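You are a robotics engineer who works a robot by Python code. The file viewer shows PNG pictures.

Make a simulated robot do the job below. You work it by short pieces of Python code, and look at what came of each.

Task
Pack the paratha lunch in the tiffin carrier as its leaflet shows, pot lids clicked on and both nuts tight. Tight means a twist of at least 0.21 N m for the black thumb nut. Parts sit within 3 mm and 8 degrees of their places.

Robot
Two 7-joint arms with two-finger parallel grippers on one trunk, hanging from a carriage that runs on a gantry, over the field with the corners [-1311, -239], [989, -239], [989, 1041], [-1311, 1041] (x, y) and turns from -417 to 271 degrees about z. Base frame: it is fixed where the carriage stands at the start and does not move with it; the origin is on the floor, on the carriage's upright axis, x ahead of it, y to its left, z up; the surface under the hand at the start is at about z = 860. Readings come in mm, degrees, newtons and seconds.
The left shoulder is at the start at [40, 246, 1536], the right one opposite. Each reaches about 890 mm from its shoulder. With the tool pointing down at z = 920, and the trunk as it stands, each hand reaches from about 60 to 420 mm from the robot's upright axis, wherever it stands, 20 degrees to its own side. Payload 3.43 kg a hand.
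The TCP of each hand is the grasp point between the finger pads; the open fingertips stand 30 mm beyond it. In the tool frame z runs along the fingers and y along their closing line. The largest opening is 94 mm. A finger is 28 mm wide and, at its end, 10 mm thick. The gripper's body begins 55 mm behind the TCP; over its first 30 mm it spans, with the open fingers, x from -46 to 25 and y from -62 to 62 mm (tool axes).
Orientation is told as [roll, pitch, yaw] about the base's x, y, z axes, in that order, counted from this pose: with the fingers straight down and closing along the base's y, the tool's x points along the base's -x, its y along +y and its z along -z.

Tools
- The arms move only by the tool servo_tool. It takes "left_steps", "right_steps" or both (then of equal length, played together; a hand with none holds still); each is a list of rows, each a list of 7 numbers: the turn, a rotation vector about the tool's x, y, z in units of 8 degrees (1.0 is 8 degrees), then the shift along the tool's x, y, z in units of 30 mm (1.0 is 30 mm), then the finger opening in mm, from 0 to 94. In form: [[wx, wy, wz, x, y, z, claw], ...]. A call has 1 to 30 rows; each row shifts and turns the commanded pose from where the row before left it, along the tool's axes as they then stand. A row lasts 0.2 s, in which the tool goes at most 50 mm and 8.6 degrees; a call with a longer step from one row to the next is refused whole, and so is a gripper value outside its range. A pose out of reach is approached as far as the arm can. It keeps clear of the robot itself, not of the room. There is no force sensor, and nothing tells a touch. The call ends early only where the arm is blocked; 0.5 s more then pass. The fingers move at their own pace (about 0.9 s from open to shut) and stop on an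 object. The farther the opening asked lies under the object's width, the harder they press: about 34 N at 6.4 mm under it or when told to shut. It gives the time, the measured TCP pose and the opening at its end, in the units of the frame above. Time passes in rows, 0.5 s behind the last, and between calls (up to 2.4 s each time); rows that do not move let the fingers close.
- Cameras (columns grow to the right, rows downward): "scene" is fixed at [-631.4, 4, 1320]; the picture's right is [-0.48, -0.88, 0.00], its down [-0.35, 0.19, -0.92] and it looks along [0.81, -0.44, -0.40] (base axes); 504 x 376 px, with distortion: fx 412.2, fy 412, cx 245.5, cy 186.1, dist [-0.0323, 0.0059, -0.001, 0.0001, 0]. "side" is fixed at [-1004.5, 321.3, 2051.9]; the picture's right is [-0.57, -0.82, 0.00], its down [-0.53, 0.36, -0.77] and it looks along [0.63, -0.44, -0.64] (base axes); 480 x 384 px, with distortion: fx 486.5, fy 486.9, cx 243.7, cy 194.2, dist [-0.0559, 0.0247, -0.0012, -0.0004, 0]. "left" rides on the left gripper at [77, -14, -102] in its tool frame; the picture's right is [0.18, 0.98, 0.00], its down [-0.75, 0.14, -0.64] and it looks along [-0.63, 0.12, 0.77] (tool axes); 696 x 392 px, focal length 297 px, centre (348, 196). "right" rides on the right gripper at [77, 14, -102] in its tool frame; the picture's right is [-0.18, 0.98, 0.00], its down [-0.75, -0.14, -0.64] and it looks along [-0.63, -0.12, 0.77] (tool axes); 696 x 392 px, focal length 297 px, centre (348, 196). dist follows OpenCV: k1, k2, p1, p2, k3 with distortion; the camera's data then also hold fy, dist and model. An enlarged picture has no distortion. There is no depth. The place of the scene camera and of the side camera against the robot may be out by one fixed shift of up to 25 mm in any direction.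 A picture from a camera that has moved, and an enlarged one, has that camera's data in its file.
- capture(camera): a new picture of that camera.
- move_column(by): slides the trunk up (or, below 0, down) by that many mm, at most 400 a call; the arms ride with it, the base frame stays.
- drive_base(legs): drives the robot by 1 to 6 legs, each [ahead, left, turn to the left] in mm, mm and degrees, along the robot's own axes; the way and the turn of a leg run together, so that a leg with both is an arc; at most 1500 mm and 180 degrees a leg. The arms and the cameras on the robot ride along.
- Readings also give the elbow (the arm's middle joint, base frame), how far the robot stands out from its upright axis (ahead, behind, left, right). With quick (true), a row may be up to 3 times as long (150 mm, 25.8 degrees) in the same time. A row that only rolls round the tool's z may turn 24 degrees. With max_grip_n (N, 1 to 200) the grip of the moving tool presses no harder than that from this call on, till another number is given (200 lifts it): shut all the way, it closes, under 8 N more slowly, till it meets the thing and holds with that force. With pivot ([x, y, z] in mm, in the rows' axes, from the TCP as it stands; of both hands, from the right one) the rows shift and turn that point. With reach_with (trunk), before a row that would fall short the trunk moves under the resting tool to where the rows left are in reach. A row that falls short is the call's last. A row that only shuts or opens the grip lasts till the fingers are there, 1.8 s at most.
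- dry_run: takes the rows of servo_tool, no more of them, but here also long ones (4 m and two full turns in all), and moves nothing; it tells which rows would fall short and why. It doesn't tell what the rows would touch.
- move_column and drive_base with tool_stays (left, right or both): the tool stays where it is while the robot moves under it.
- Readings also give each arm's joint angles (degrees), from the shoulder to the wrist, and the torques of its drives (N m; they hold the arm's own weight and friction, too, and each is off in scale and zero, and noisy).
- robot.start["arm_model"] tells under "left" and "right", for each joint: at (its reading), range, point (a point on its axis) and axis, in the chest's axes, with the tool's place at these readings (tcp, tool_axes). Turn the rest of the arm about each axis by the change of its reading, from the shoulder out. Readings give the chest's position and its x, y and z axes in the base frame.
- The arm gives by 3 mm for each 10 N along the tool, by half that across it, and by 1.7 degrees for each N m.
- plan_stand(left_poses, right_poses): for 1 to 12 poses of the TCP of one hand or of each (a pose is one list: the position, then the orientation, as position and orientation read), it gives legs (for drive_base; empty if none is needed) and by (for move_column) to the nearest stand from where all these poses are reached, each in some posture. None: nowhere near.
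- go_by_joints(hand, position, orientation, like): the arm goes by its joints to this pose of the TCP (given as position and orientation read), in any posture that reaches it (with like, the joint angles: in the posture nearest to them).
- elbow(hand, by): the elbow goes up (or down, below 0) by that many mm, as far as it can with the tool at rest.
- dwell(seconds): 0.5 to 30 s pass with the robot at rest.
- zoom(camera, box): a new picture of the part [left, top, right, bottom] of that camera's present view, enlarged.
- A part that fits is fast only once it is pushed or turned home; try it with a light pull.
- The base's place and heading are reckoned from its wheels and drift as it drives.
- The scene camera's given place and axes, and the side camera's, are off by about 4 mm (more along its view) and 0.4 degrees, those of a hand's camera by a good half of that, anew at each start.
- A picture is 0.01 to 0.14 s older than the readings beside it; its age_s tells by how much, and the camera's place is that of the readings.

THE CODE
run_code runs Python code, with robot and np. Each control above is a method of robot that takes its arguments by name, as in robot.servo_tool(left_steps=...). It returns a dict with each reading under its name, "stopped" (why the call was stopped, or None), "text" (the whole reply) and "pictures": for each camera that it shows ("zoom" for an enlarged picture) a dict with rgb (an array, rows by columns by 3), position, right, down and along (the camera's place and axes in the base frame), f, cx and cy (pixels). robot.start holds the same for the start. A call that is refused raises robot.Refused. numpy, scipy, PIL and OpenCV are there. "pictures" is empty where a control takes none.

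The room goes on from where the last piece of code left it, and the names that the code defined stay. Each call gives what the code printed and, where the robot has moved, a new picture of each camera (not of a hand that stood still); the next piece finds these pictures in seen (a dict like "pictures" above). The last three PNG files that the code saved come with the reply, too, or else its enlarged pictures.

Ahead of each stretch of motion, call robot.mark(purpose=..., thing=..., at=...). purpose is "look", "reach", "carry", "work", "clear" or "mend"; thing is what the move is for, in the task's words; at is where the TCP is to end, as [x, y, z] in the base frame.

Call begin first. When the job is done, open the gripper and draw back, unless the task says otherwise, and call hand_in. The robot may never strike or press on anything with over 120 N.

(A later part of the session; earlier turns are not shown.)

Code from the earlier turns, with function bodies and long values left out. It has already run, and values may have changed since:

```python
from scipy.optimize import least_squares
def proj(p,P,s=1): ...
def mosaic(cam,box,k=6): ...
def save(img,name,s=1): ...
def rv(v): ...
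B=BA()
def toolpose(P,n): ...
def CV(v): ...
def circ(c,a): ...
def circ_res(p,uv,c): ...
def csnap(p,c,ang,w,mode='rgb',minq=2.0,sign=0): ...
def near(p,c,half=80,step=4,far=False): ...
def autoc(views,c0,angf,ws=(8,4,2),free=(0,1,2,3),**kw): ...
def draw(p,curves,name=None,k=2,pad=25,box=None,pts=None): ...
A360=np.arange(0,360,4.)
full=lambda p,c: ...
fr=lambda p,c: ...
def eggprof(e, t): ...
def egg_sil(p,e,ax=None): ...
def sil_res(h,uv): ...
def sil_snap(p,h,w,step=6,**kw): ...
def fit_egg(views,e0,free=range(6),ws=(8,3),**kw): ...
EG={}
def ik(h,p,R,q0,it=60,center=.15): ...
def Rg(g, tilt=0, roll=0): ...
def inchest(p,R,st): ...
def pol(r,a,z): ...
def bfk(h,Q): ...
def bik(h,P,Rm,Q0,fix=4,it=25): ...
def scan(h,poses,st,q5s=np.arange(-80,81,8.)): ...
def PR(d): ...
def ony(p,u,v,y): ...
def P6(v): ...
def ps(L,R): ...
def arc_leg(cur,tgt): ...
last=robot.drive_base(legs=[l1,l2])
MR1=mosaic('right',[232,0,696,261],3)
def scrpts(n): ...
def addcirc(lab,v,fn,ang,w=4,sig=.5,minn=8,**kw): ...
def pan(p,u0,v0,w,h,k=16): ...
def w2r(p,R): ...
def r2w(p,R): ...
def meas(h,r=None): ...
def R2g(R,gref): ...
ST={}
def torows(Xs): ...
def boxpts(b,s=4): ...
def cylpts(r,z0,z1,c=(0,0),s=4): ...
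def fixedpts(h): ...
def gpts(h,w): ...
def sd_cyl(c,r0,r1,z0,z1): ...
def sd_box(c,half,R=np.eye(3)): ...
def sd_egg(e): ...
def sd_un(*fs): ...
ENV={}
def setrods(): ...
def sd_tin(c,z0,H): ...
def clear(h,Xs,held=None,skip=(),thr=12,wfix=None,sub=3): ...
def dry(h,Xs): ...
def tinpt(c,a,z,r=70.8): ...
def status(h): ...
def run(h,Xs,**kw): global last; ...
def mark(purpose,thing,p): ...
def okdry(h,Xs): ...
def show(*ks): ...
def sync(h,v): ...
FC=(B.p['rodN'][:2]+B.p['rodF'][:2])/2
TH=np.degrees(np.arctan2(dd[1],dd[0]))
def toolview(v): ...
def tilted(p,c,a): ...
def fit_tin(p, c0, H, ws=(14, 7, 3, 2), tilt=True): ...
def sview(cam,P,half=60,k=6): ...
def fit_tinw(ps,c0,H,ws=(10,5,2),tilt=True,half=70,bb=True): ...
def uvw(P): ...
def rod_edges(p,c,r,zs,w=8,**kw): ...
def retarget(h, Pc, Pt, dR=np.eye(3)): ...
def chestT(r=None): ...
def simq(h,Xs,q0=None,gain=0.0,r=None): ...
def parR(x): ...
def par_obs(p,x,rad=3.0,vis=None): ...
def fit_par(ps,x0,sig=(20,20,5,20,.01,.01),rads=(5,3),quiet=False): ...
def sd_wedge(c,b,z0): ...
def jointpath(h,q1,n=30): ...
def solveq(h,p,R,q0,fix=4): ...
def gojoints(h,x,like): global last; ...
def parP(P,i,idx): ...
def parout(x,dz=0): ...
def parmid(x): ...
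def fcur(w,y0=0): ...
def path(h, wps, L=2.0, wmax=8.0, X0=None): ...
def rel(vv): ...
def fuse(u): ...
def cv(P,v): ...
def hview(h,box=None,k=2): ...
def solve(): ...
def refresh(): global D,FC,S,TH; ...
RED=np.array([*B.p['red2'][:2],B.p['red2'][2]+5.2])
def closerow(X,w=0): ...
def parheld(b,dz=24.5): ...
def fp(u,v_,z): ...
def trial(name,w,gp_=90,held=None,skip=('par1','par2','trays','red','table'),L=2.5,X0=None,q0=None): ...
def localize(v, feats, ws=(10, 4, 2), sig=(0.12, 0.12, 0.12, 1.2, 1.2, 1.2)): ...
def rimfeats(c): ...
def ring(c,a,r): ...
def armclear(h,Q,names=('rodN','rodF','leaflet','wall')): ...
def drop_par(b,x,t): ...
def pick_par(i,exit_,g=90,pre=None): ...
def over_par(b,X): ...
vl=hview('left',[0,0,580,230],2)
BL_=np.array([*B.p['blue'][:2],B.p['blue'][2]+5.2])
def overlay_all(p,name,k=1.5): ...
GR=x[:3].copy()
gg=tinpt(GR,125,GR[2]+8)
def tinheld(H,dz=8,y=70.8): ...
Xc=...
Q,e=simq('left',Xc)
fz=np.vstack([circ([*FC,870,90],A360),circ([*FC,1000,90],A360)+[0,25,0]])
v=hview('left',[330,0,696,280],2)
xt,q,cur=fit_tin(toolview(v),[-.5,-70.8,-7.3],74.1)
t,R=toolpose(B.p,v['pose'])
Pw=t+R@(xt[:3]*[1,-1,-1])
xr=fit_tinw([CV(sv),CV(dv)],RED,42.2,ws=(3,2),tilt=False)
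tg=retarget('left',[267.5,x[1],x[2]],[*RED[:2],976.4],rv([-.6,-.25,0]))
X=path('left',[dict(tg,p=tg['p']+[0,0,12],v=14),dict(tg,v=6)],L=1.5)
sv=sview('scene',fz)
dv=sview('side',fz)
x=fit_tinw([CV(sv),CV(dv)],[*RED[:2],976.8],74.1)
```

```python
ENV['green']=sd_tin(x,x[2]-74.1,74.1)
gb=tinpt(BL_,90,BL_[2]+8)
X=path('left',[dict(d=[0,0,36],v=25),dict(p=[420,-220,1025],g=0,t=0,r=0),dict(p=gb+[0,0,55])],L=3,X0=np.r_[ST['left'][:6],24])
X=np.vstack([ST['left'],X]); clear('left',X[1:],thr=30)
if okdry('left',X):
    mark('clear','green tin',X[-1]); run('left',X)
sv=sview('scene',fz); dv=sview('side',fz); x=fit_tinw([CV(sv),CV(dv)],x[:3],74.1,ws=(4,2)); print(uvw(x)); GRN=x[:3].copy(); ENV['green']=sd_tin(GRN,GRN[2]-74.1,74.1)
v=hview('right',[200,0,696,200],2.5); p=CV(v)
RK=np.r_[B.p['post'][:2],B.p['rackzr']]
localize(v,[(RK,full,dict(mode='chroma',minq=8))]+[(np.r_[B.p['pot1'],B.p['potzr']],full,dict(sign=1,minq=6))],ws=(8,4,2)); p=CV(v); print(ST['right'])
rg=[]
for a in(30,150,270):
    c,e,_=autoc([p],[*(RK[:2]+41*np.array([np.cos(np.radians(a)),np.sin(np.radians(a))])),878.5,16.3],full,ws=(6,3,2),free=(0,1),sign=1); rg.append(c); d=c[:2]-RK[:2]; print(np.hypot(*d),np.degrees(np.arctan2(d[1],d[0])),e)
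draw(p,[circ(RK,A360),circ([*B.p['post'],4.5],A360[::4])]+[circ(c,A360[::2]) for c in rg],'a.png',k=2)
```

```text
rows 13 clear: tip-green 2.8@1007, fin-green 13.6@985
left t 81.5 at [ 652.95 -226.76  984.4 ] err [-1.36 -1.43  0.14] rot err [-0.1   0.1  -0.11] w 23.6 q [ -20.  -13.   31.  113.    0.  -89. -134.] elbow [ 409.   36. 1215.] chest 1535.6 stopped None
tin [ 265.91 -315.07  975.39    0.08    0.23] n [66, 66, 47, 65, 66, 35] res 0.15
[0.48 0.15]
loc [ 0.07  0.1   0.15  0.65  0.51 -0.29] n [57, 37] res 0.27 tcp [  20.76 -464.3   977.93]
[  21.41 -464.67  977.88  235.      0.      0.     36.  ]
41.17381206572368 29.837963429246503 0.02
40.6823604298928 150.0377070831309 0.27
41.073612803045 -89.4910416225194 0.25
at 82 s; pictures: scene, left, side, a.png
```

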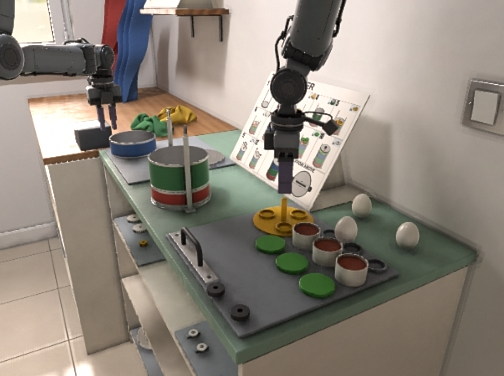

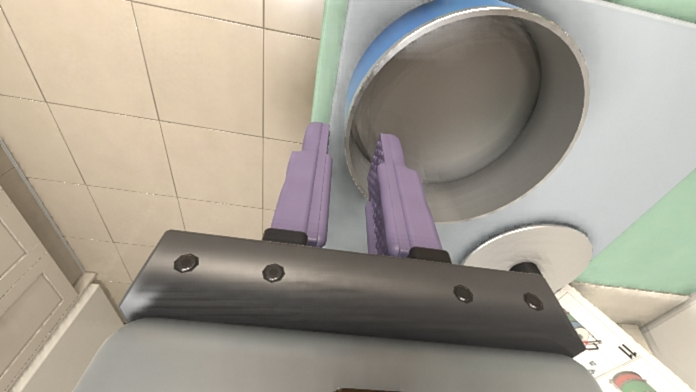

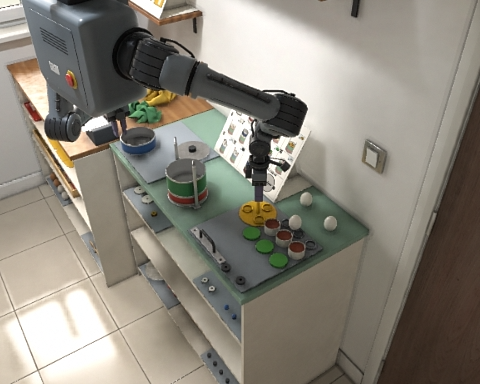

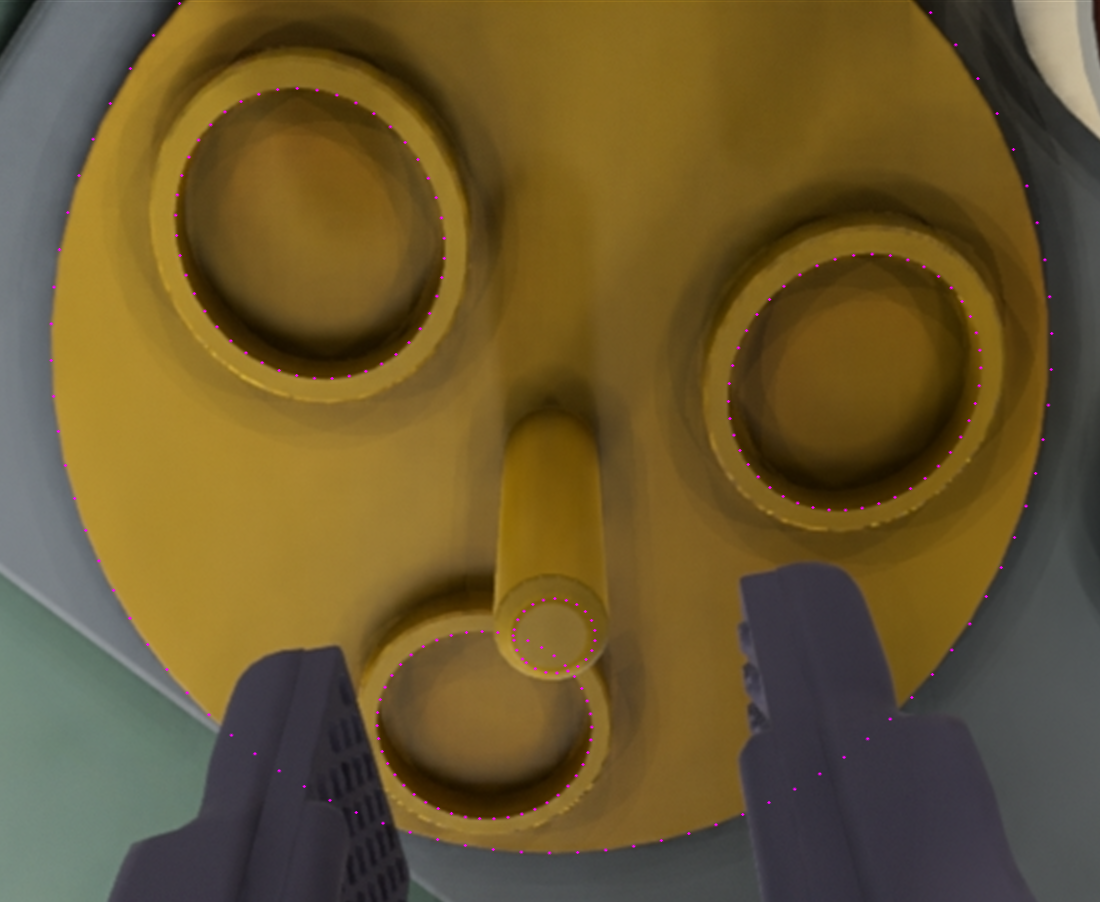

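```python
_clear0=clear
import io,contextlib,re
def clear(h,Xs,*a,**k):
    b=io.StringIO()
    with contextlib.redirect_stdout(b): _clear0(h,Xs,*a,**k)
    s=b.getvalue(); print(s,end=''); return {m[0]:float(m[1]) for m in re.findall(r'(\w+-\w+) (-?[\d.]+)@',s)}
def safe(d,m=4,ok=()): 
    bad={k:v for k,v in d.items() if v<m and k not in ok}
    if bad: print('TOO CLOSE',bad)
    return not bad
sync('right',v); gr=B.p['post']+[0,0,8]
X=path('right',[dict(p=gr,g=235,t=0,r=0,w=30,v=18)],L=2)
mark('reach','egg rack',gr); run('right',closerow(X),max_grip_n=25)
rackheld=np.vstack([cylpts(67.6,8+54,8+59.3,s=3),cylpts(60,8+47,8+54,s=5)])
del ENV['rack']
X,Q=trial('rack',[dict(d=[0,0,50],v=25),dict(p=fp(-110,-135,1058),g=235+TH),dict(p=fp(-10,-90,1062)),dict(p=fp(0,-20,1060),v=30),dict(p=fp(0,0,1054),v=15)],gp_=235,held=rackheld,skip=('trays','table'))
if okdry('right',X) and safe(clear('right',X,rackheld,skip=('trays','table'),wfix=12),3,('held-pot1',)):
    mark('carry','egg rack',fp(0,0,973)); run('right',X)
    v=hview('right',[100,0,600,261],2.5); save(v['rgb'],'a.png')
```

```text
sync [  20.76 -464.3   977.93  234.88   -0.05   -0.21   36.  ]
right t 84.8 at [  22.3  -467.13  934.7 ] err [ 0.89 -2.46  0.82] rot err [ 0.06  0.08 -0.21] w 11.9 q [  57.   45. -108.   88.  -47.  -21.   -6.] elbow [-178. -377. 1389.] chest 1535.0 stopped None
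rack: rows 14 clear: held-pot1 5.2@939, held-rodN 8.1@1054, held-rodF 8.1@1054, held-green 11.5@1054, held-lid1 12.6@939
     err 0 q7 [-6. 58.] q6 -27.0 forearm {} q end [  69.   10. -111.  108.  -73.  -27.   58.] elbow [  21. -440. 1402.]
rows 14 clear: held-pot1 5.2@937, held-rodN 8.1@1054, held-rodF 8.1@1055, held-green 11.5@1054
right t 87.9 at [ 266.13 -313.78 1053.9 ] err [ 0.72  1.38 -0.1 ] rot err [-0.26 -0.3  -0.04] w 11.9 q [  69.   10. -112.  108.  -72.  -27.   59.] elbow [  24. -441. 1407.] chest 1536.3 stopped None
at 88 s; pictures: scene, right, side, a.png
```

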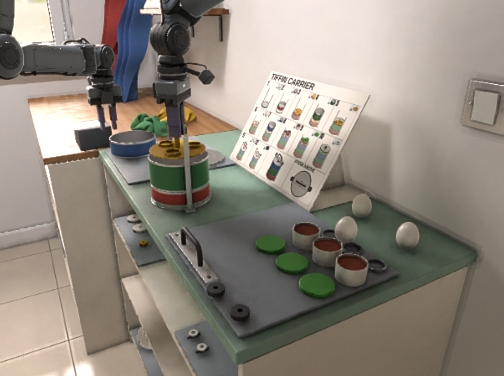

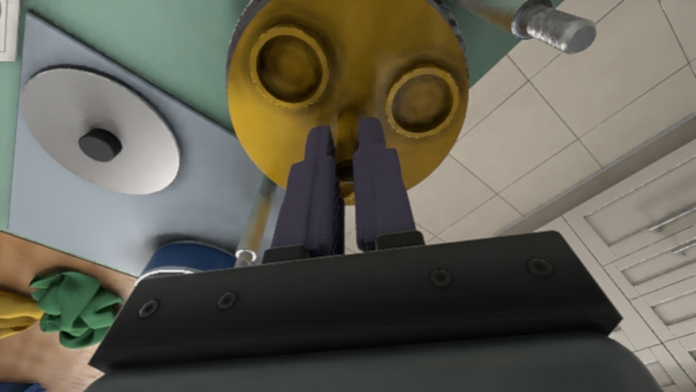

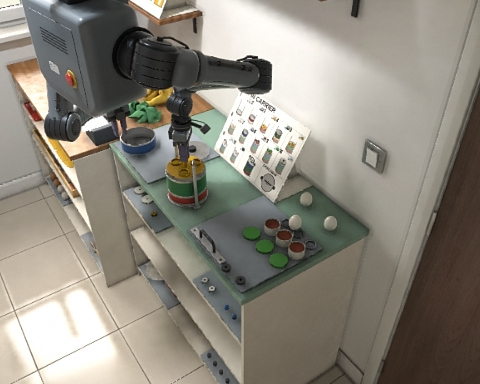

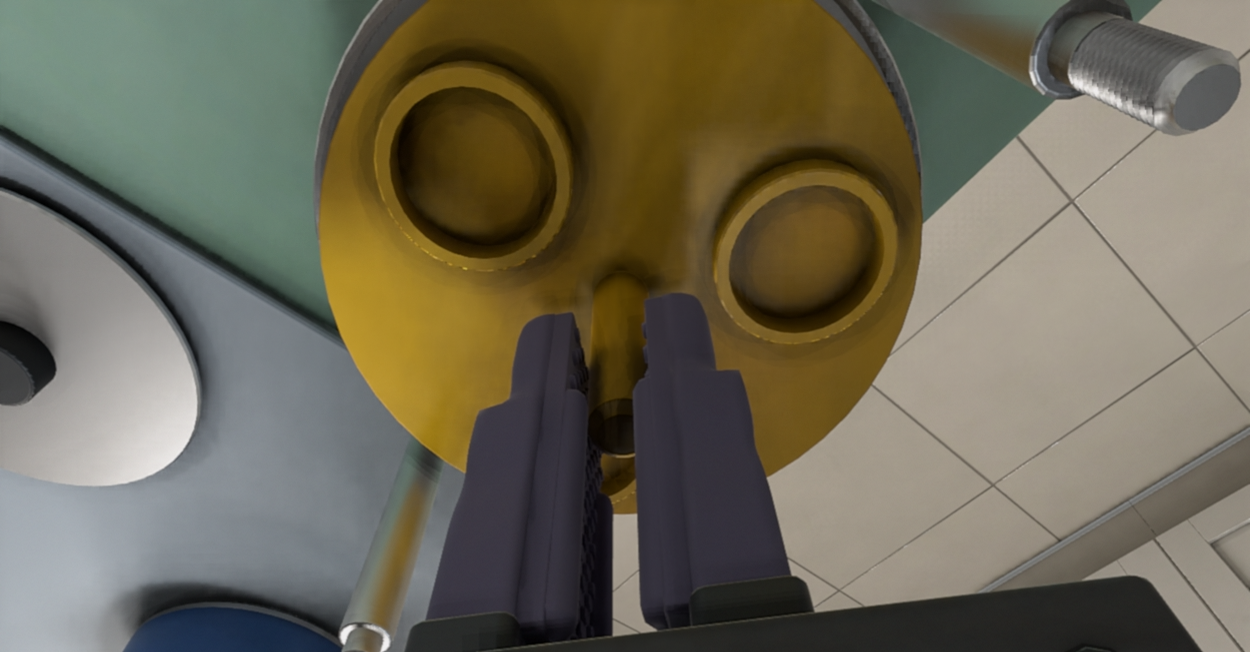

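```python
def fit_rack(ps,x0,sig=(10,10,5,10,1,1),ws=(10,4,2),rings=(30,150,270),edge=full):
    x0=np.array(x0,float); x=x0.copy()   # plate top centre, yaw (0: rings at 30,150,270), tilts
    def cs(y): return [[y[0],y[1],y[2],67.65]]+[[y[0]+41*np.cos(np.radians(a+y[3])),y[1]+41*np.sin(np.radians(a+y[3])),y[2]+6.7,16.3] for a in rings]
    for w in ws:
        ob=[]
        for p in ps:
            q=tilted(p,x[:3],x[4:])
            for j,c in enumerate(cs(x)):
                uv=csnap(q,c,edge(q,c),w,mode='chroma',minq=8) if j==0 else csnap(q,c,A360,min(w,6),sign=1,minq=3)
                if len(uv)>5: ob.append((p,j,uv))
        def f(y): return np.concatenate([circ_res(tilted(p,y[:3],y[4:]),uv,cs(y)[j])/.5 for p,j,uv in ob]+[(y-x0)/sig])
        x=least_squares(f,x,loss='cauchy',f_scale=1.5).x
    print('rack',x,'n',[len(o[2]) for o in ob],'res',np.round(np.median(np.abs(f(x)))*.5,2)); return x
t,R=toolpose(B.p,v['pose']); xh=fit_rack([CV(v)],[*t[:2],t[2]-62.5,TH,0,0],rings=(150,270)); print('in hand',xh[:3]-t)
sv=sview('scene',fz); dv=sview('side',fz)
xf=fit_rack([CV(sv),CV(dv)],xh,edge=fr,sig=(10,10,5,10,.3,.3)); print(xf[:2]-GRN[:2],xh[:2]-GRN[:2])
draw(CV(sv),[circ([*xf[:3],67.65],A360),circ([*GRN,70],A360)],'a.png',k=3)
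p=CV(v); draw(p,[circ([*B.p['rodN'],2.8],A360[::3]),circ([*B.p['rodN'][:2],1044.5,6],A360[::3]),circ([*GRN,73],A360),circ([*xh[:3],67.65],A360)],'b.png',k=1.5,box=[280,0,1250,400])
```

```text
rack [ 266.39 -314.5   991.56   -5.62    0.52   -0.9 ] n [35, 90, 90] res 0.37
in hand [  0.35  -0.15 -61.49]
rack [ 265.66 -314.1   992.08   -5.79   -0.14   -0.21] n [34, 88, 90, 70, 38, 81, 90, 84] res 0.21
[-0.25  0.97] [0.49 0.57]
at 88 s; pictures: a.png, b.png
```

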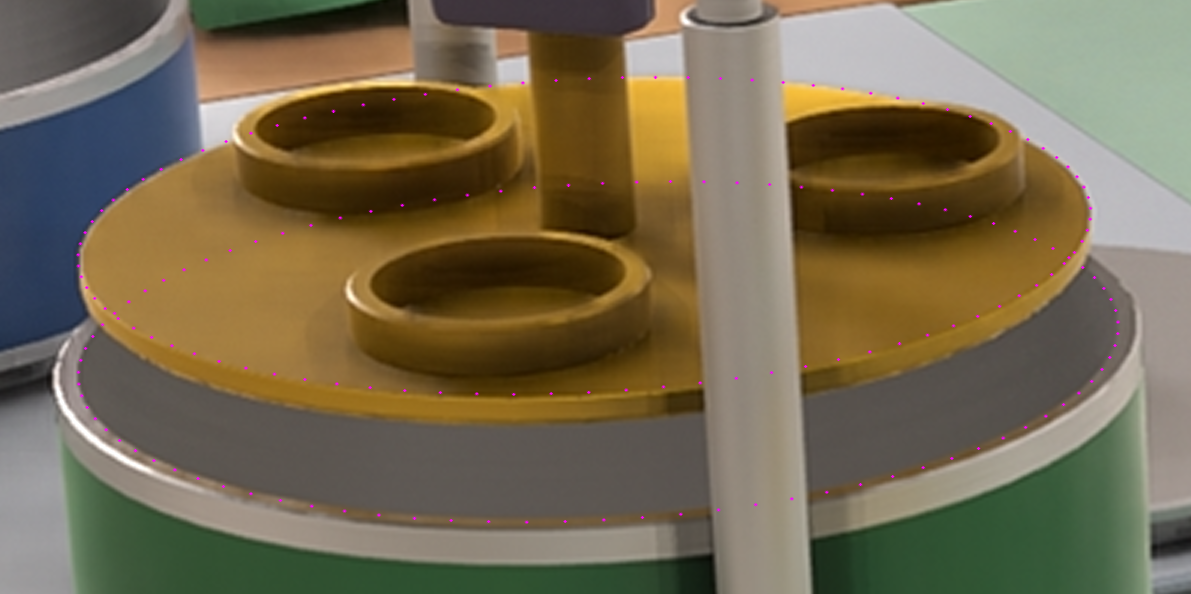

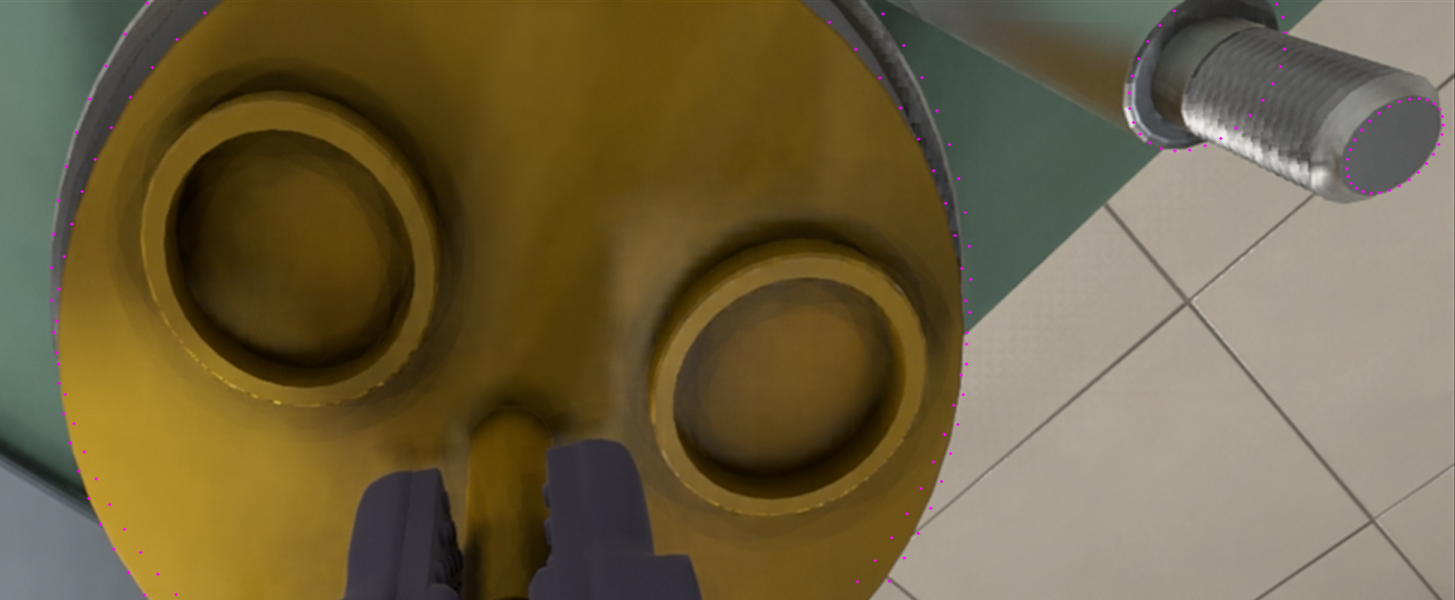

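```python
d=np.array([265.7-xf[0],-315.05-xf[1]-0.0,910.9-xf[2]])
X=path('right',[dict(d=[d[0],d[1],-8],g=ST['right'][3]-.2,v=10),dict(d=[0,0,d[2]+8+10],v=22),dict(d=[0,0,-10],v=7)],L=1.5)
mark('carry','egg rack',X[-1]); run('right',closerow(X,30))
v=hview('right',[100,0,600,261],2.5); localize(v,rimfeats(GRN)); p=CV(v)
RACK=fit_rack([p],[265.7,-315.05,911,TH,0,0],rings=(150,270),edge=fr,sig=(10,10,3,10,.3,.3)); print(uvw(RACK),RACK[3]-TH)
def ringc(a): return np.array([RACK[0]+41*np.cos(np.radians(a+RACK[3])),RACK[1]+41*np.sin(np.radians(a+RACK[3])),RACK[2]])
draw(p,[circ([*GRN,73],A360),circ([*GRN,70],A360),circ([*RACK[:3],67.65],A360)]+[circ([*(ringc(a)+[0,0,6.7]),16.3],A360) for a in(30,150,270)],'a.png',k=1.3)
```

```text
right t 90.0 at [ 264.93 -316.58  974.6 ] err [-0.53 -0.47  1.78] rot err [-0.27 -0.16  0.16] w 29.9 q [  62.    9. -117.   95.  -61.  -31.   47.] elbow [  24. -421. 1364.] chest 1536.3 stopped None
loc [-0.15  0.21 -0.    0.23 -0.07  1.6 ] n [56, 47] res 0.61 tcp [ 266.   -316.54  975.37]
rack [ 265.71 -317.06  912.88   -5.76   -0.15    0.68] n [24, 69, 55] res 0.41
[ 0.5  -1.86] 0.21173599867662762
at 90 s; pictures: scene, right, side, a.png
```

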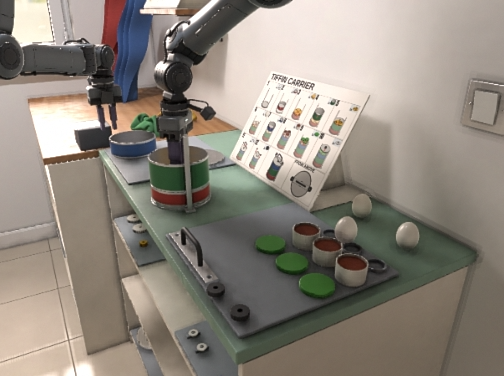

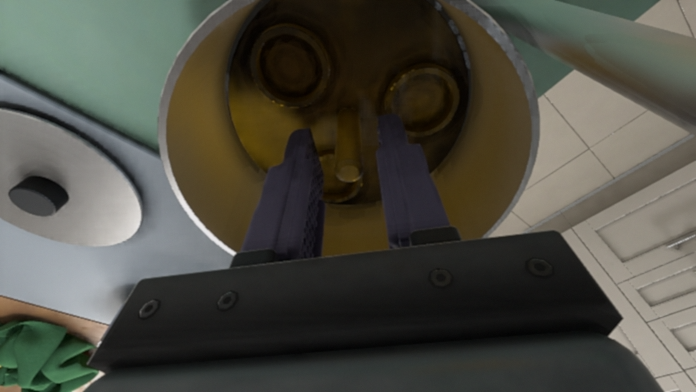

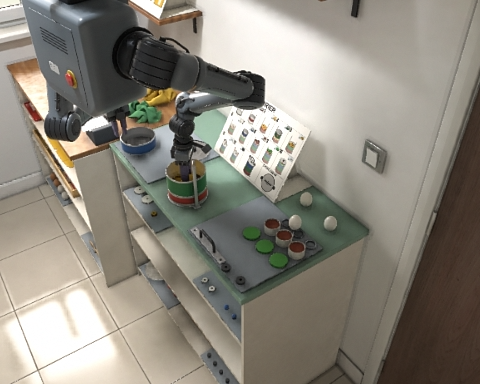

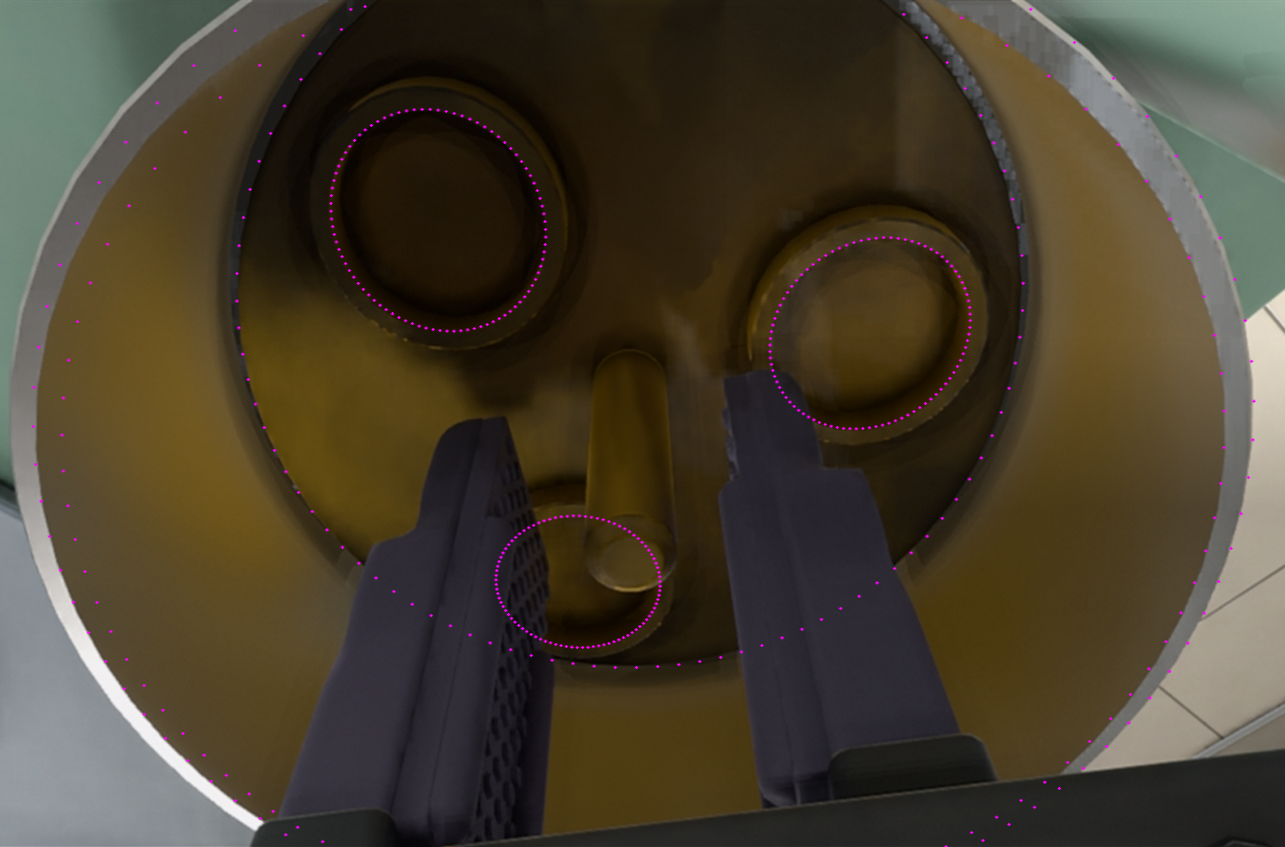

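```python
def rimfeats2(c):
    return [(np.r_[c[:3],73.0],lambda p,c:near(p,c,150,2,far=True),dict(mode='chroma',minq=4)),(np.r_[c[:3],70.05],lambda p,c:np.arange(0,360,2.),dict(mode='chroma',minq=4))]
n='e_'+v['pose']; B.p[n]=np.zeros(6)
uvo=np.array([(120,108),(55,215),(12,400),(30,545),(120,710),(215,800),(1252,400),(1225,250),(1130,95),(1205,620),(1130,725)])/1.3
uvi=np.array([(160,128),(90,215),(36,410),(55,545),(140,708),(1224,400),(1195,255),(1110,125),(1180,625)])/1.3
def f(x):
    B.p[n]=x; p=CV(v); return np.r_[circ_res(p,uvo,[*GRN,73])/2,circ_res(p,uvi,[*GRN,70])/2,x/[.12,.12,.12,1.5,1.5,1.5]]
B.p[n]=least_squares(f,np.zeros(6)+.01).x; print(B.p[n],toolpose(B.p,v['pose'])[0])
localize(v,rimfeats2(GRN),ws=(4,2)); p=CV(v)
RACK=fit_rack([p],[265.7,-315.05,911,TH,0,0],rings=(150,270),edge=fr,sig=(10,10,3,10,.3,.3),ws=(5,3,2)); print(uvw(RACK),RACK[3]-TH)
draw(p,[circ([*GRN,73],A360),circ([*GRN,70],A360),circ([*RACK[:3],67.65],A360),circ([*RACK[:2],RACK[2]+54.3,4.5],A360[::4])]+[circ([*(ringc(a)+[0,0,6.7]),16.3],A360) for a in(30,150,270)],'a.png',k=1.3)
```

```text
[  1.34   1.44   0.   -11.39  15.13   0.02] [ 254.39 -301.34  973.79]
loc [  0.15   0.05   0.   -11.18  16.76  -0.77] n [4, 7] res 0.47 tcp [ 254.6  -299.71  973.  ]
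rack [ 265.12 -314.67  913.34   -6.4    -0.03   -0.06] n [8] res 0.34
[-0.34  0.45] -0.4259350041632608
at 90 s; pictures: a.png
```

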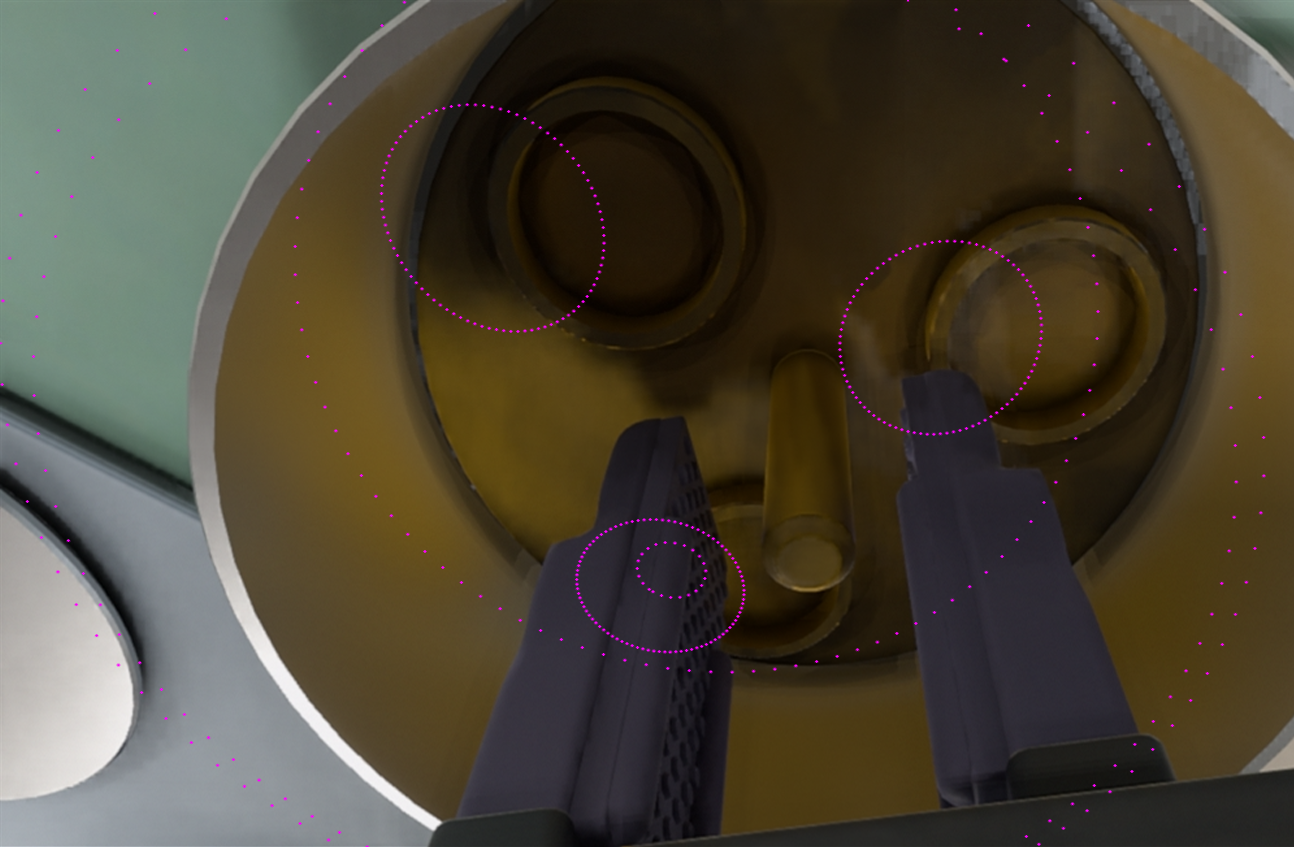

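```python
uvo[:,0]+=178/1.3; uvi[:,0]+=178/1.3
B.p[n]=least_squares(f,np.zeros(6)+.01).x; print(B.p[n],toolpose(B.p,v['pose'])[0])
localize(v,rimfeats2(GRN),ws=(4,2)); p=CV(v)
RACK=fit_rack([p],[265.7,-315.05,911,TH,0,0],rings=(150,270),edge=fr,sig=(10,10,3,10,.3,.3),ws=(5,3,2)); print(uvw(RACK),RACK[3]-TH)
H_,W_=p['rgb'].shape[:2]
draw(p,[circ([*GRN,73],A360),circ([*GRN,70],A360),circ([*RACK[:3],67.65],A360),circ([*RACK[:2],RACK[2]+54.3,4.5],A360[::4])]+[circ([*(ringc(a)+[0,0,6.7]),16.3],A360) for a in(30,150,270)],'a.png',k=1.2,box=[0,0,W_,H_])
```

```text
[-0.03  0.   -0.    0.18  1.47 -0.47] [ 265.95 -315.01  973.3 ]
loc [ 0.11  0.05  0.   -0.03  1.51 -0.34] n [67, 99] res 0.41 tcp [ 265.74 -314.97  973.43]
rack [ 265.63 -315.22  910.95   -5.76    0.1     0.53] n [24, 68, 53] res 0.44
[ 0.22 -0.03] 0.2147799715047869
at 90 s; pictures: a.png
```

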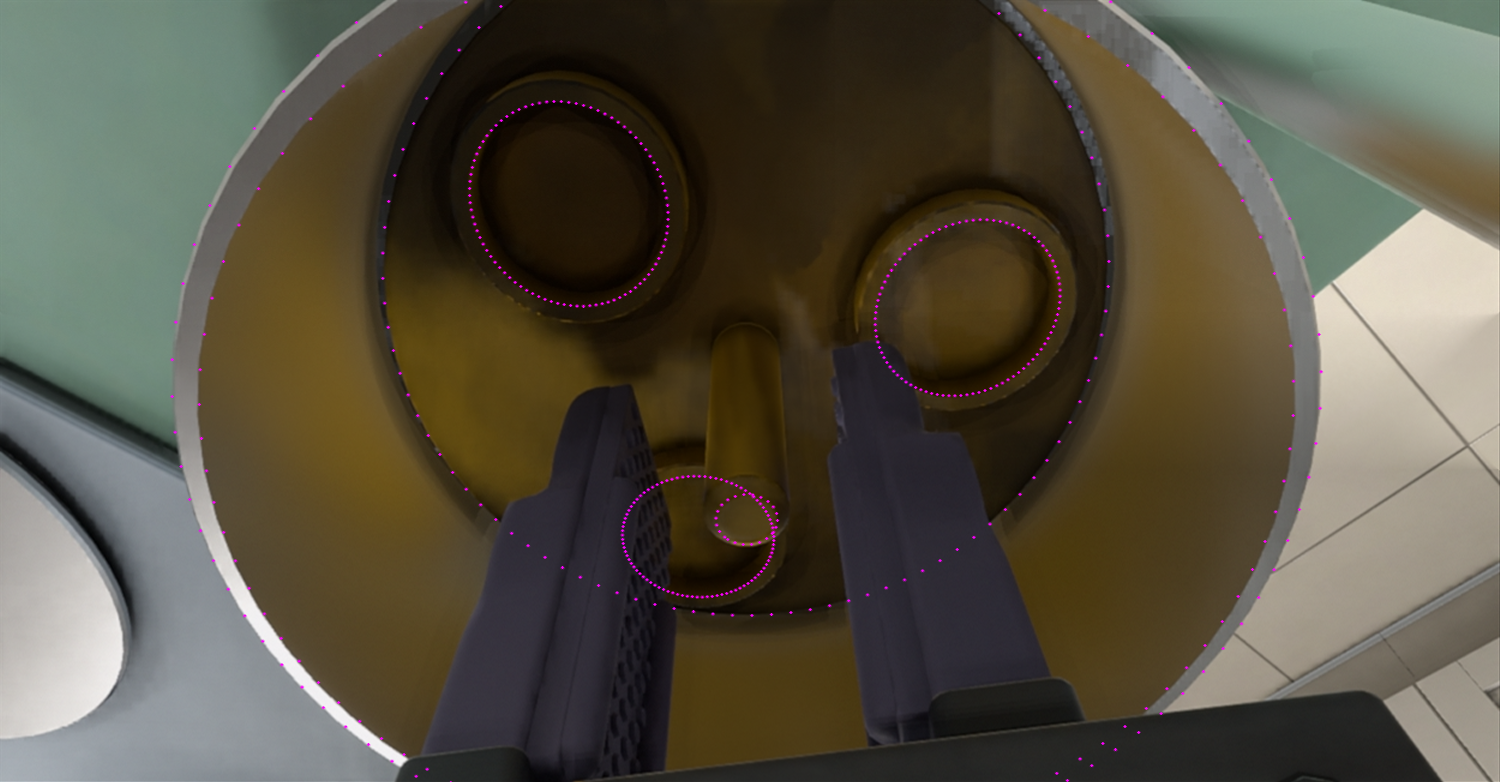

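```python
sync('right',v); ST['right'][2]=973.2
ENV['rack']=sd_un(sd_cyl(RACK,0,67.6,905,911),*[sd_cyl(ringc(a),16.3,19.5,905,917.7) for a in(30,150,270)],sd_cyl(RACK,0,6,905,965.3))
def sd_tin(c,z0,H): return sd_un(sd_cyl(c,70,73,z0+5,z0+H),sd_cyl(c,0,68,z0,z0+5))
ENV['green']=sd_tin(GRN,GRN[2]-74.5,74.5)
es=mosaic('scene',[320,185,430,255],6); ed=mosaic('side',[280,185,345,240],6)
for n in EG:
    e,err=fit_egg([CV(es),CV(ed),CV(MR1)],np.r_[EG[n][:3],58,22,.11],free=(0,1,2),ws=(5,2.5),sign=-1); print(n,e,err,e[:3]-EG[n][:3]); EG[n]=e; ENV[n]=sd_egg(e)
EQ=26.0
def egg_tcp(bottom,g,t,off=3,depth=20):
    # the egg's widest point lies at (off,0,depth) in the tool's frame
    return np.array(bottom[:3])+[0,0,EQ]-Rg(g,t)@[off,0,depth]
def eggheld(t,off=3,depth=20):
    tt=np.linspace(.05,np.pi-.05,14); z,r=eggprof([0,0,-EQ,58,22,.11],tt); a=np.radians(np.arange(0,360,20.))
    Q=np.stack([np.outer(r,np.cos(a)).ravel(),np.outer(r,np.sin(a)).ravel(),np.repeat(z,len(a))],1); return Q@Rg(0,t)+[off,0,depth]
def egg_trip(n,a,gp_,gl,t,x0,q0,exit_,via,show=True):
    gpt=egg_tcp(EG[n],gp_,t); ax=Rg(gp_,t)[:,2]
    Xa=path('right',exit_+[dict(p=gpt+[0,0,75]+[20,30,0],g=gp_,t=t,r=0),dict(p=gpt+[0,0,48],v=25)],L=2.5,X0=x0); Xa[5:,6]=66
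    Xa2=path('right',[dict(p=gpt,v=16)],L=2,X0=Xa[-1])
    XA=np.vstack([Xa,Xa2[1:]]); print(n,'reach',end=' '); clear('right',XA,thr=12,sub=2); Qa,e=simq('right',XA,q0); print('    err',round(e.max()),end=' '); armclear('right',Qa)
    T=egg_tcp(ringc(a),gl,t)
    Xb=path('right',[dict(d=[0,0,55],v=22)]+via+[dict(p=T+[0,0,76],g=gl,v=30),dict(p=T,v=18)],L=2.5,X0=np.r_[Xa2[-1][:6],44])
    print('  carry',end=' '); clear('right',Xb,eggheld(t),thr=12,sub=2,skip=(n,'table','trays'),wfix=50); Qb,e=simq('right',Xb,Qa[-1]); print('    err',round(e.max()),'q range',np.round(Qb.min(0)),np.round(Qb.max(0)),end=' '); armclear('right',Qb)
    return Xa,Xa2,Xb,Qb[-1]
x0=ST['right'].copy(); q0=np.array(last['right_joint angles'])
t1=egg_trip('egg2',270,262,270+TH,15,x0,q0,[dict(d=[0,0,48],v=25),dict(p=fp(-10,-95,1035),g=240),dict(p=[100,-455,1030],g=250,t=8)],[dict(p=[90,-470,1030]),dict(p=fp(-10,-95,1045))])
print(okdry('right',np.vstack([t1[0],t1[1][1:],t1[2][1:]])))
t2=egg_trip('egg3',150,235,150+TH,15,np.r_[t1[2][-1][:6],50],t1[3],[dict(d=[0,0,65],v=25),dict(p=fp(-20,-105,1035)),dict(p=[80,-480,1030],g=250)],[dict(p=[60,-480,1040],g=195),dict(p=fp(-15,-95,1050),g=160)])
t3=egg_trip('egg1',30,280,390+TH,15,np.r_[t2[2][-1][:6],50],t2[3],[dict(d=[0,0,70],v=25),dict(p=fp(-15,-95,1045),g=165),dict(p=[80,-480,1040],g=220)],[dict(p=[0,-520,1000],g=300),dict(p=[130,-450,1040],g=340),dict(p=fp(15,-85,1050),g=375)])
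```

```text
sync [ 265.74 -314.97  973.43  228.91   -0.03    0.16   30.  ]
egg1 [ -31.87 -644.55  858.85   58.     22.      0.11] 0.248901876421318 [0.22 1.34 0.65]
egg2 [-111.85 -526.62  867.08   58.     22.      0.11] 0.32286400015137173 [0.03 1.23 0.62]
egg3 [-178.21 -630.54  858.92   58.     22.      0.11] 0.2457694978568296 [0.11 1.51 0.64]
egg2 reach rows 22 clear: tip-rack 9.0@976, tip-egg2 10.7@916
    err 0 forearm {'rodN': 67, 'rodF': 66} q end [  62.   53. -126.   82.  -20.  -20.  -45.] elbow [-221. -361. 1416.]
  carry rows 20 clear: held-rack -0.0@955, held-green 5.1@955, tip-green 5.3@996, fin-green 9.1@970, tip-rack 9.5@955
    err 0 q range [  61.    5. -126.   82.  -74.  -45.  -46.] [  73.   59. -113.  108.  -20.  -20.   27.] forearm {'rodN': 51, 'rodF': 50} q end [  61.    5. -121.   92.  -61.  -45.   15.] elbow [  47. -414. 1355.]
True
egg3 reach rows 24 clear: tip-green 4.5@997, fin-green 9.1@958, tip-egg3 10.7@908, tip-rack 11.5@958, tip-table 11.9@903
    err 0 forearm {'rodN': 51, 'rodF': 50} q end [  60.   40. -122.   49.  -29.   -3.  -23.] elbow [-158. -391. 1385.]
  carry rows 24 clear: held-rack -0.0@955, held-green 5.1@955, tip-green 5.1@957, fin-green 9.0@957, tip-rack 9.5@955, tip-rodN 11.7@955
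    err 0 q range [  60.    1. -122.   49.  -77.  -29.  -23.] [  76.   50. -110.   98.  -29.   -3.  143.] forearm {'rodN': 61, 'rodF': 40} q end [  63.    1. -122.   86.  -67.  -15.  135.] elbow [  68. -416. 1366.]
egg1 reach rows 30 clear: tip-leaflet -2.6@985, fin-leaflet 3.8@975, tip-green 5.1@958, fin-green 9.0@958, tip-egg1 10.7@908, tip-rack 11.5@958, tip-rodN 11.7@958, tip-table 11.8@903
    err 0 forearm {'rodN': 61, 'rodF': 40, 'leaflet': 55} q end [  64.   34. -126.   56.  -23.   -3.  -57.] elbow [-121. -412. 1388.]
  carry rows 25 clear: held-rack -0.0@955, held-green 5.1@955, tip-green 5.7@996, fin-green 9.5@970, tip-rack 9.5@955, cam-rodF 10.6@955, tip-rodF 11.4@955
    err 0 q range [  64.   10. -127.   56.  -41.  -22. -116.] [  81.   52. -125.  110.  -23.   -3.  -57.] forearm {'rodN': 40, 'rodF': 61, 'leaflet': 55} q end [  65.   10. -127.   96.  -36.  -22. -116.] elbow [  18. -431. 1378.]
at 90 s; pictures: scene, side, 431_zoom.png, 432_zoom.png, 433_zoom.png
```

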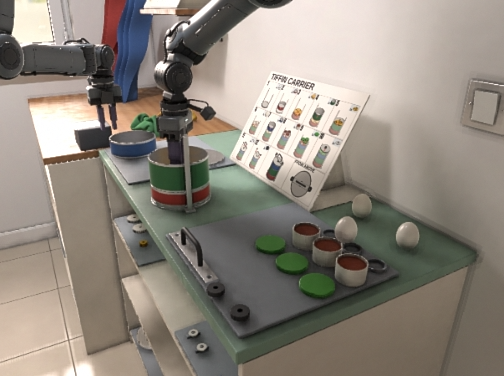

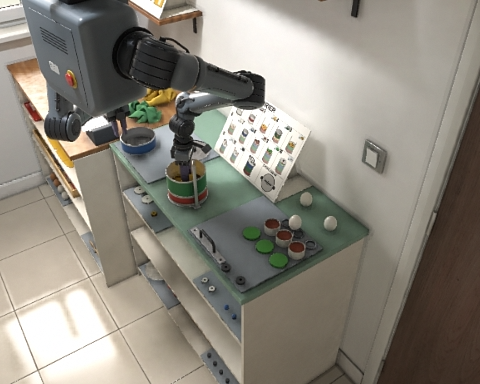

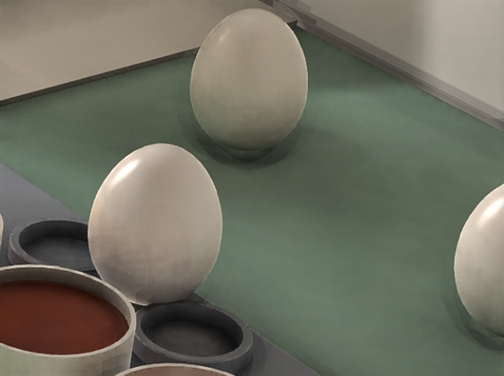

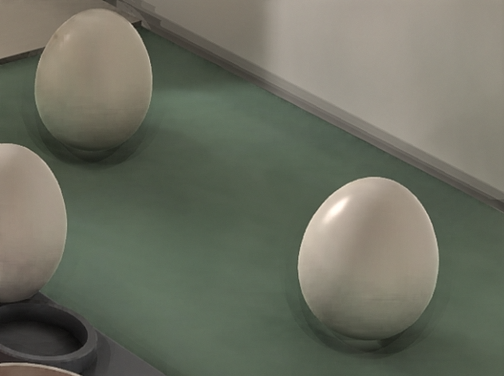

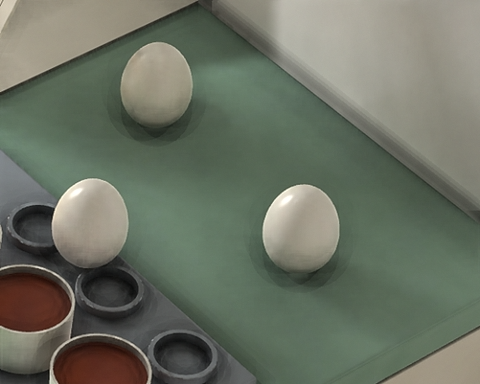

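```python
Xa=t1[0]; gpt=egg_tcp(EG['egg2'],262,15)
if okdry('right',Xa):
    mark('reach','egg',gpt); run('right',Xa)
def see_egg(n,z0):
    v=hview('right',[174,0,522,196],2); p=CV(v)
    e,err=fit_egg([p],np.r_[EG[n][:2],z0,58,22,.11],free=(0,1,2),ws=(12,5,2.5),sign=-1); print(n,e,err,e[:3]-EG[n][:3]); t,R=toolpose(B.p,v['pose']); print('tcp',t,t-ST['right'][:3])
    H_,W_=p['rgb'].shape[:2]; draw(p,[e[None,:3]],'a.png',k=1.5,box=[0,0,W_,H_],pts=egg_sil(p,e)); return e,t
e,t=see_egg('egg2',867)
```

```text
right t 93.7 at [-111.81 -519.21  962.2 ] err [-1.09 -0.58  2.58] rot err [-0.03  0.49  0.06] w 65.9 q [  66.   60. -120.   91.  -27.  -24.  -47.] elbow [-247. -343. 1442.] chest 1536.2 stopped None
egg2 [-112.33 -526.44  866.52   58.     22.      0.11] 0.243464548791947 [-0.48  0.18 -0.56]
tcp [-112.36 -519.11  961.24] [-1.63 -0.48  1.62]
at 94 s; pictures: scene, right, side, a.png
```

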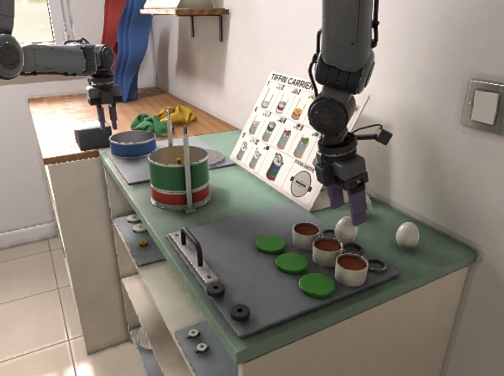

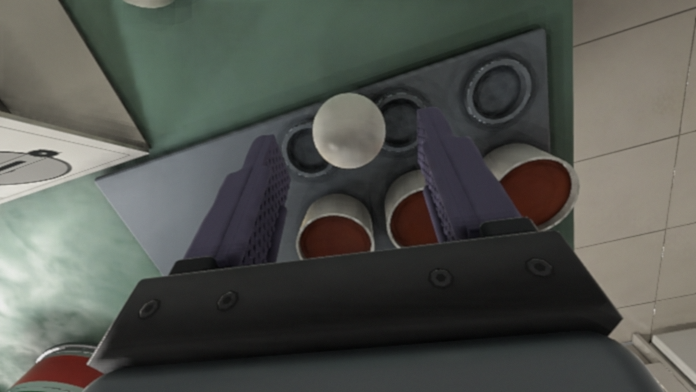

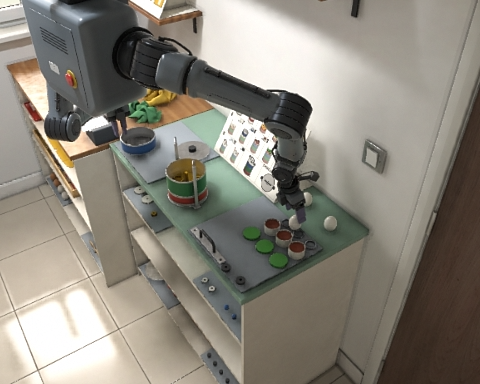

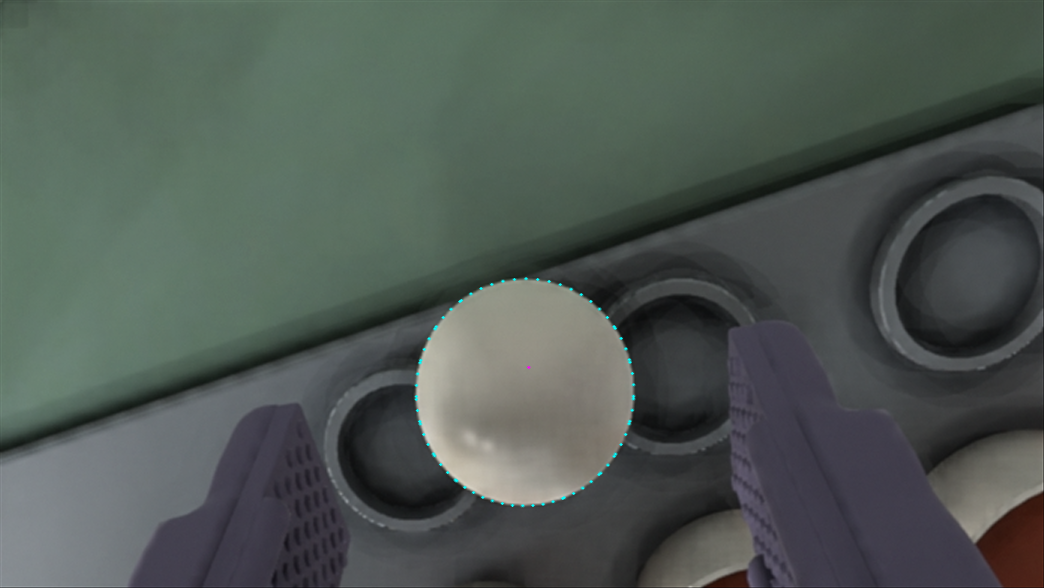

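```python
def grab_egg(n,e,t):
    x=ST['right']; x[:3]=t-(e[:3]-EG[n][:3])*[1,1,.5]
    gpt=egg_tcp(EG[n],x[3],x[4]); X=path('right',[dict(p=gpt,w=58,v=16)],L=2)
    mark('reach','egg',gpt); run('right',closerow(X),max_grip_n=7); del ENV[n]
    return egg_inhand()
def egg_inhand():
    v=hview('right',[230,40,470,230],2); p=CV(v); t,R=toolpose(B.p,v['pose'])
    e0=np.r_[t+R@[3,0,20]-[0,0,EQ],58,22,.11]
    e=e0.copy()
    for w in(10,4,2):
        h=egg_sil(p,e); uv=sil_snap(p,h,w,step=4,sign=-1,minq=4); c=h.mean(0); dirs=(uv-c)/np.linalg.norm(uv-c,axis=1)[:,None]
        yv=proj(p,[e[:3]+[0,0,EQ]+R[:,1]*5])[0]-proj(p,[e[:3]+[0,0,EQ]])[0]; yv/=np.linalg.norm(yv); uv=uv[np.abs(dirs@yv)<.88]
        f=lambda x:np.r_[sil_res(egg_sil(p,np.r_[e[:3]+x,e[3:]]),uv)/.5,(R.T@(e[:3]+x-e0[:3]))/[3,.4,2]]
        jac=lambda x:np.stack([(f(x+np.eye(3)[i]*.05)-f(x))/.05 for i in range(3)],1)
        e[:3]+=least_squares(f,np.zeros(3),jac=jac,loss='cauchy',f_scale=1.5).x
    o=R.T@(e[:3]+[0,0,EQ]-t); print('egg in hand',o,'n',len(uv),'res',np.round(np.median(np.abs(sil_res(egg_sil(p,e),uv))),2))
    H_,W_=p['rgb'].shape[:2]; draw(p,[e[None,:3]],'a.png',k=1.5,box=[0,0,W_,H_],pts=egg_sil(p,e)); return o
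o=grab_egg('egg2',e,t)
```

```text
right t 97.1 at [-109.31 -518.91  909.  ] err [ 1.41 -0.28 -2.62] rot err [-0.14  0.41 -0.02] w 42.7 q [  59.   54. -120.   81.  -21.  -21.  -48.] elbow [-225. -351. 1408.] chest 1536.2 stopped None
egg in hand [ 3.01 -0.02 19.41] n 109 res 0.48
at 97 s; pictures: scene, right, side, a.png
```

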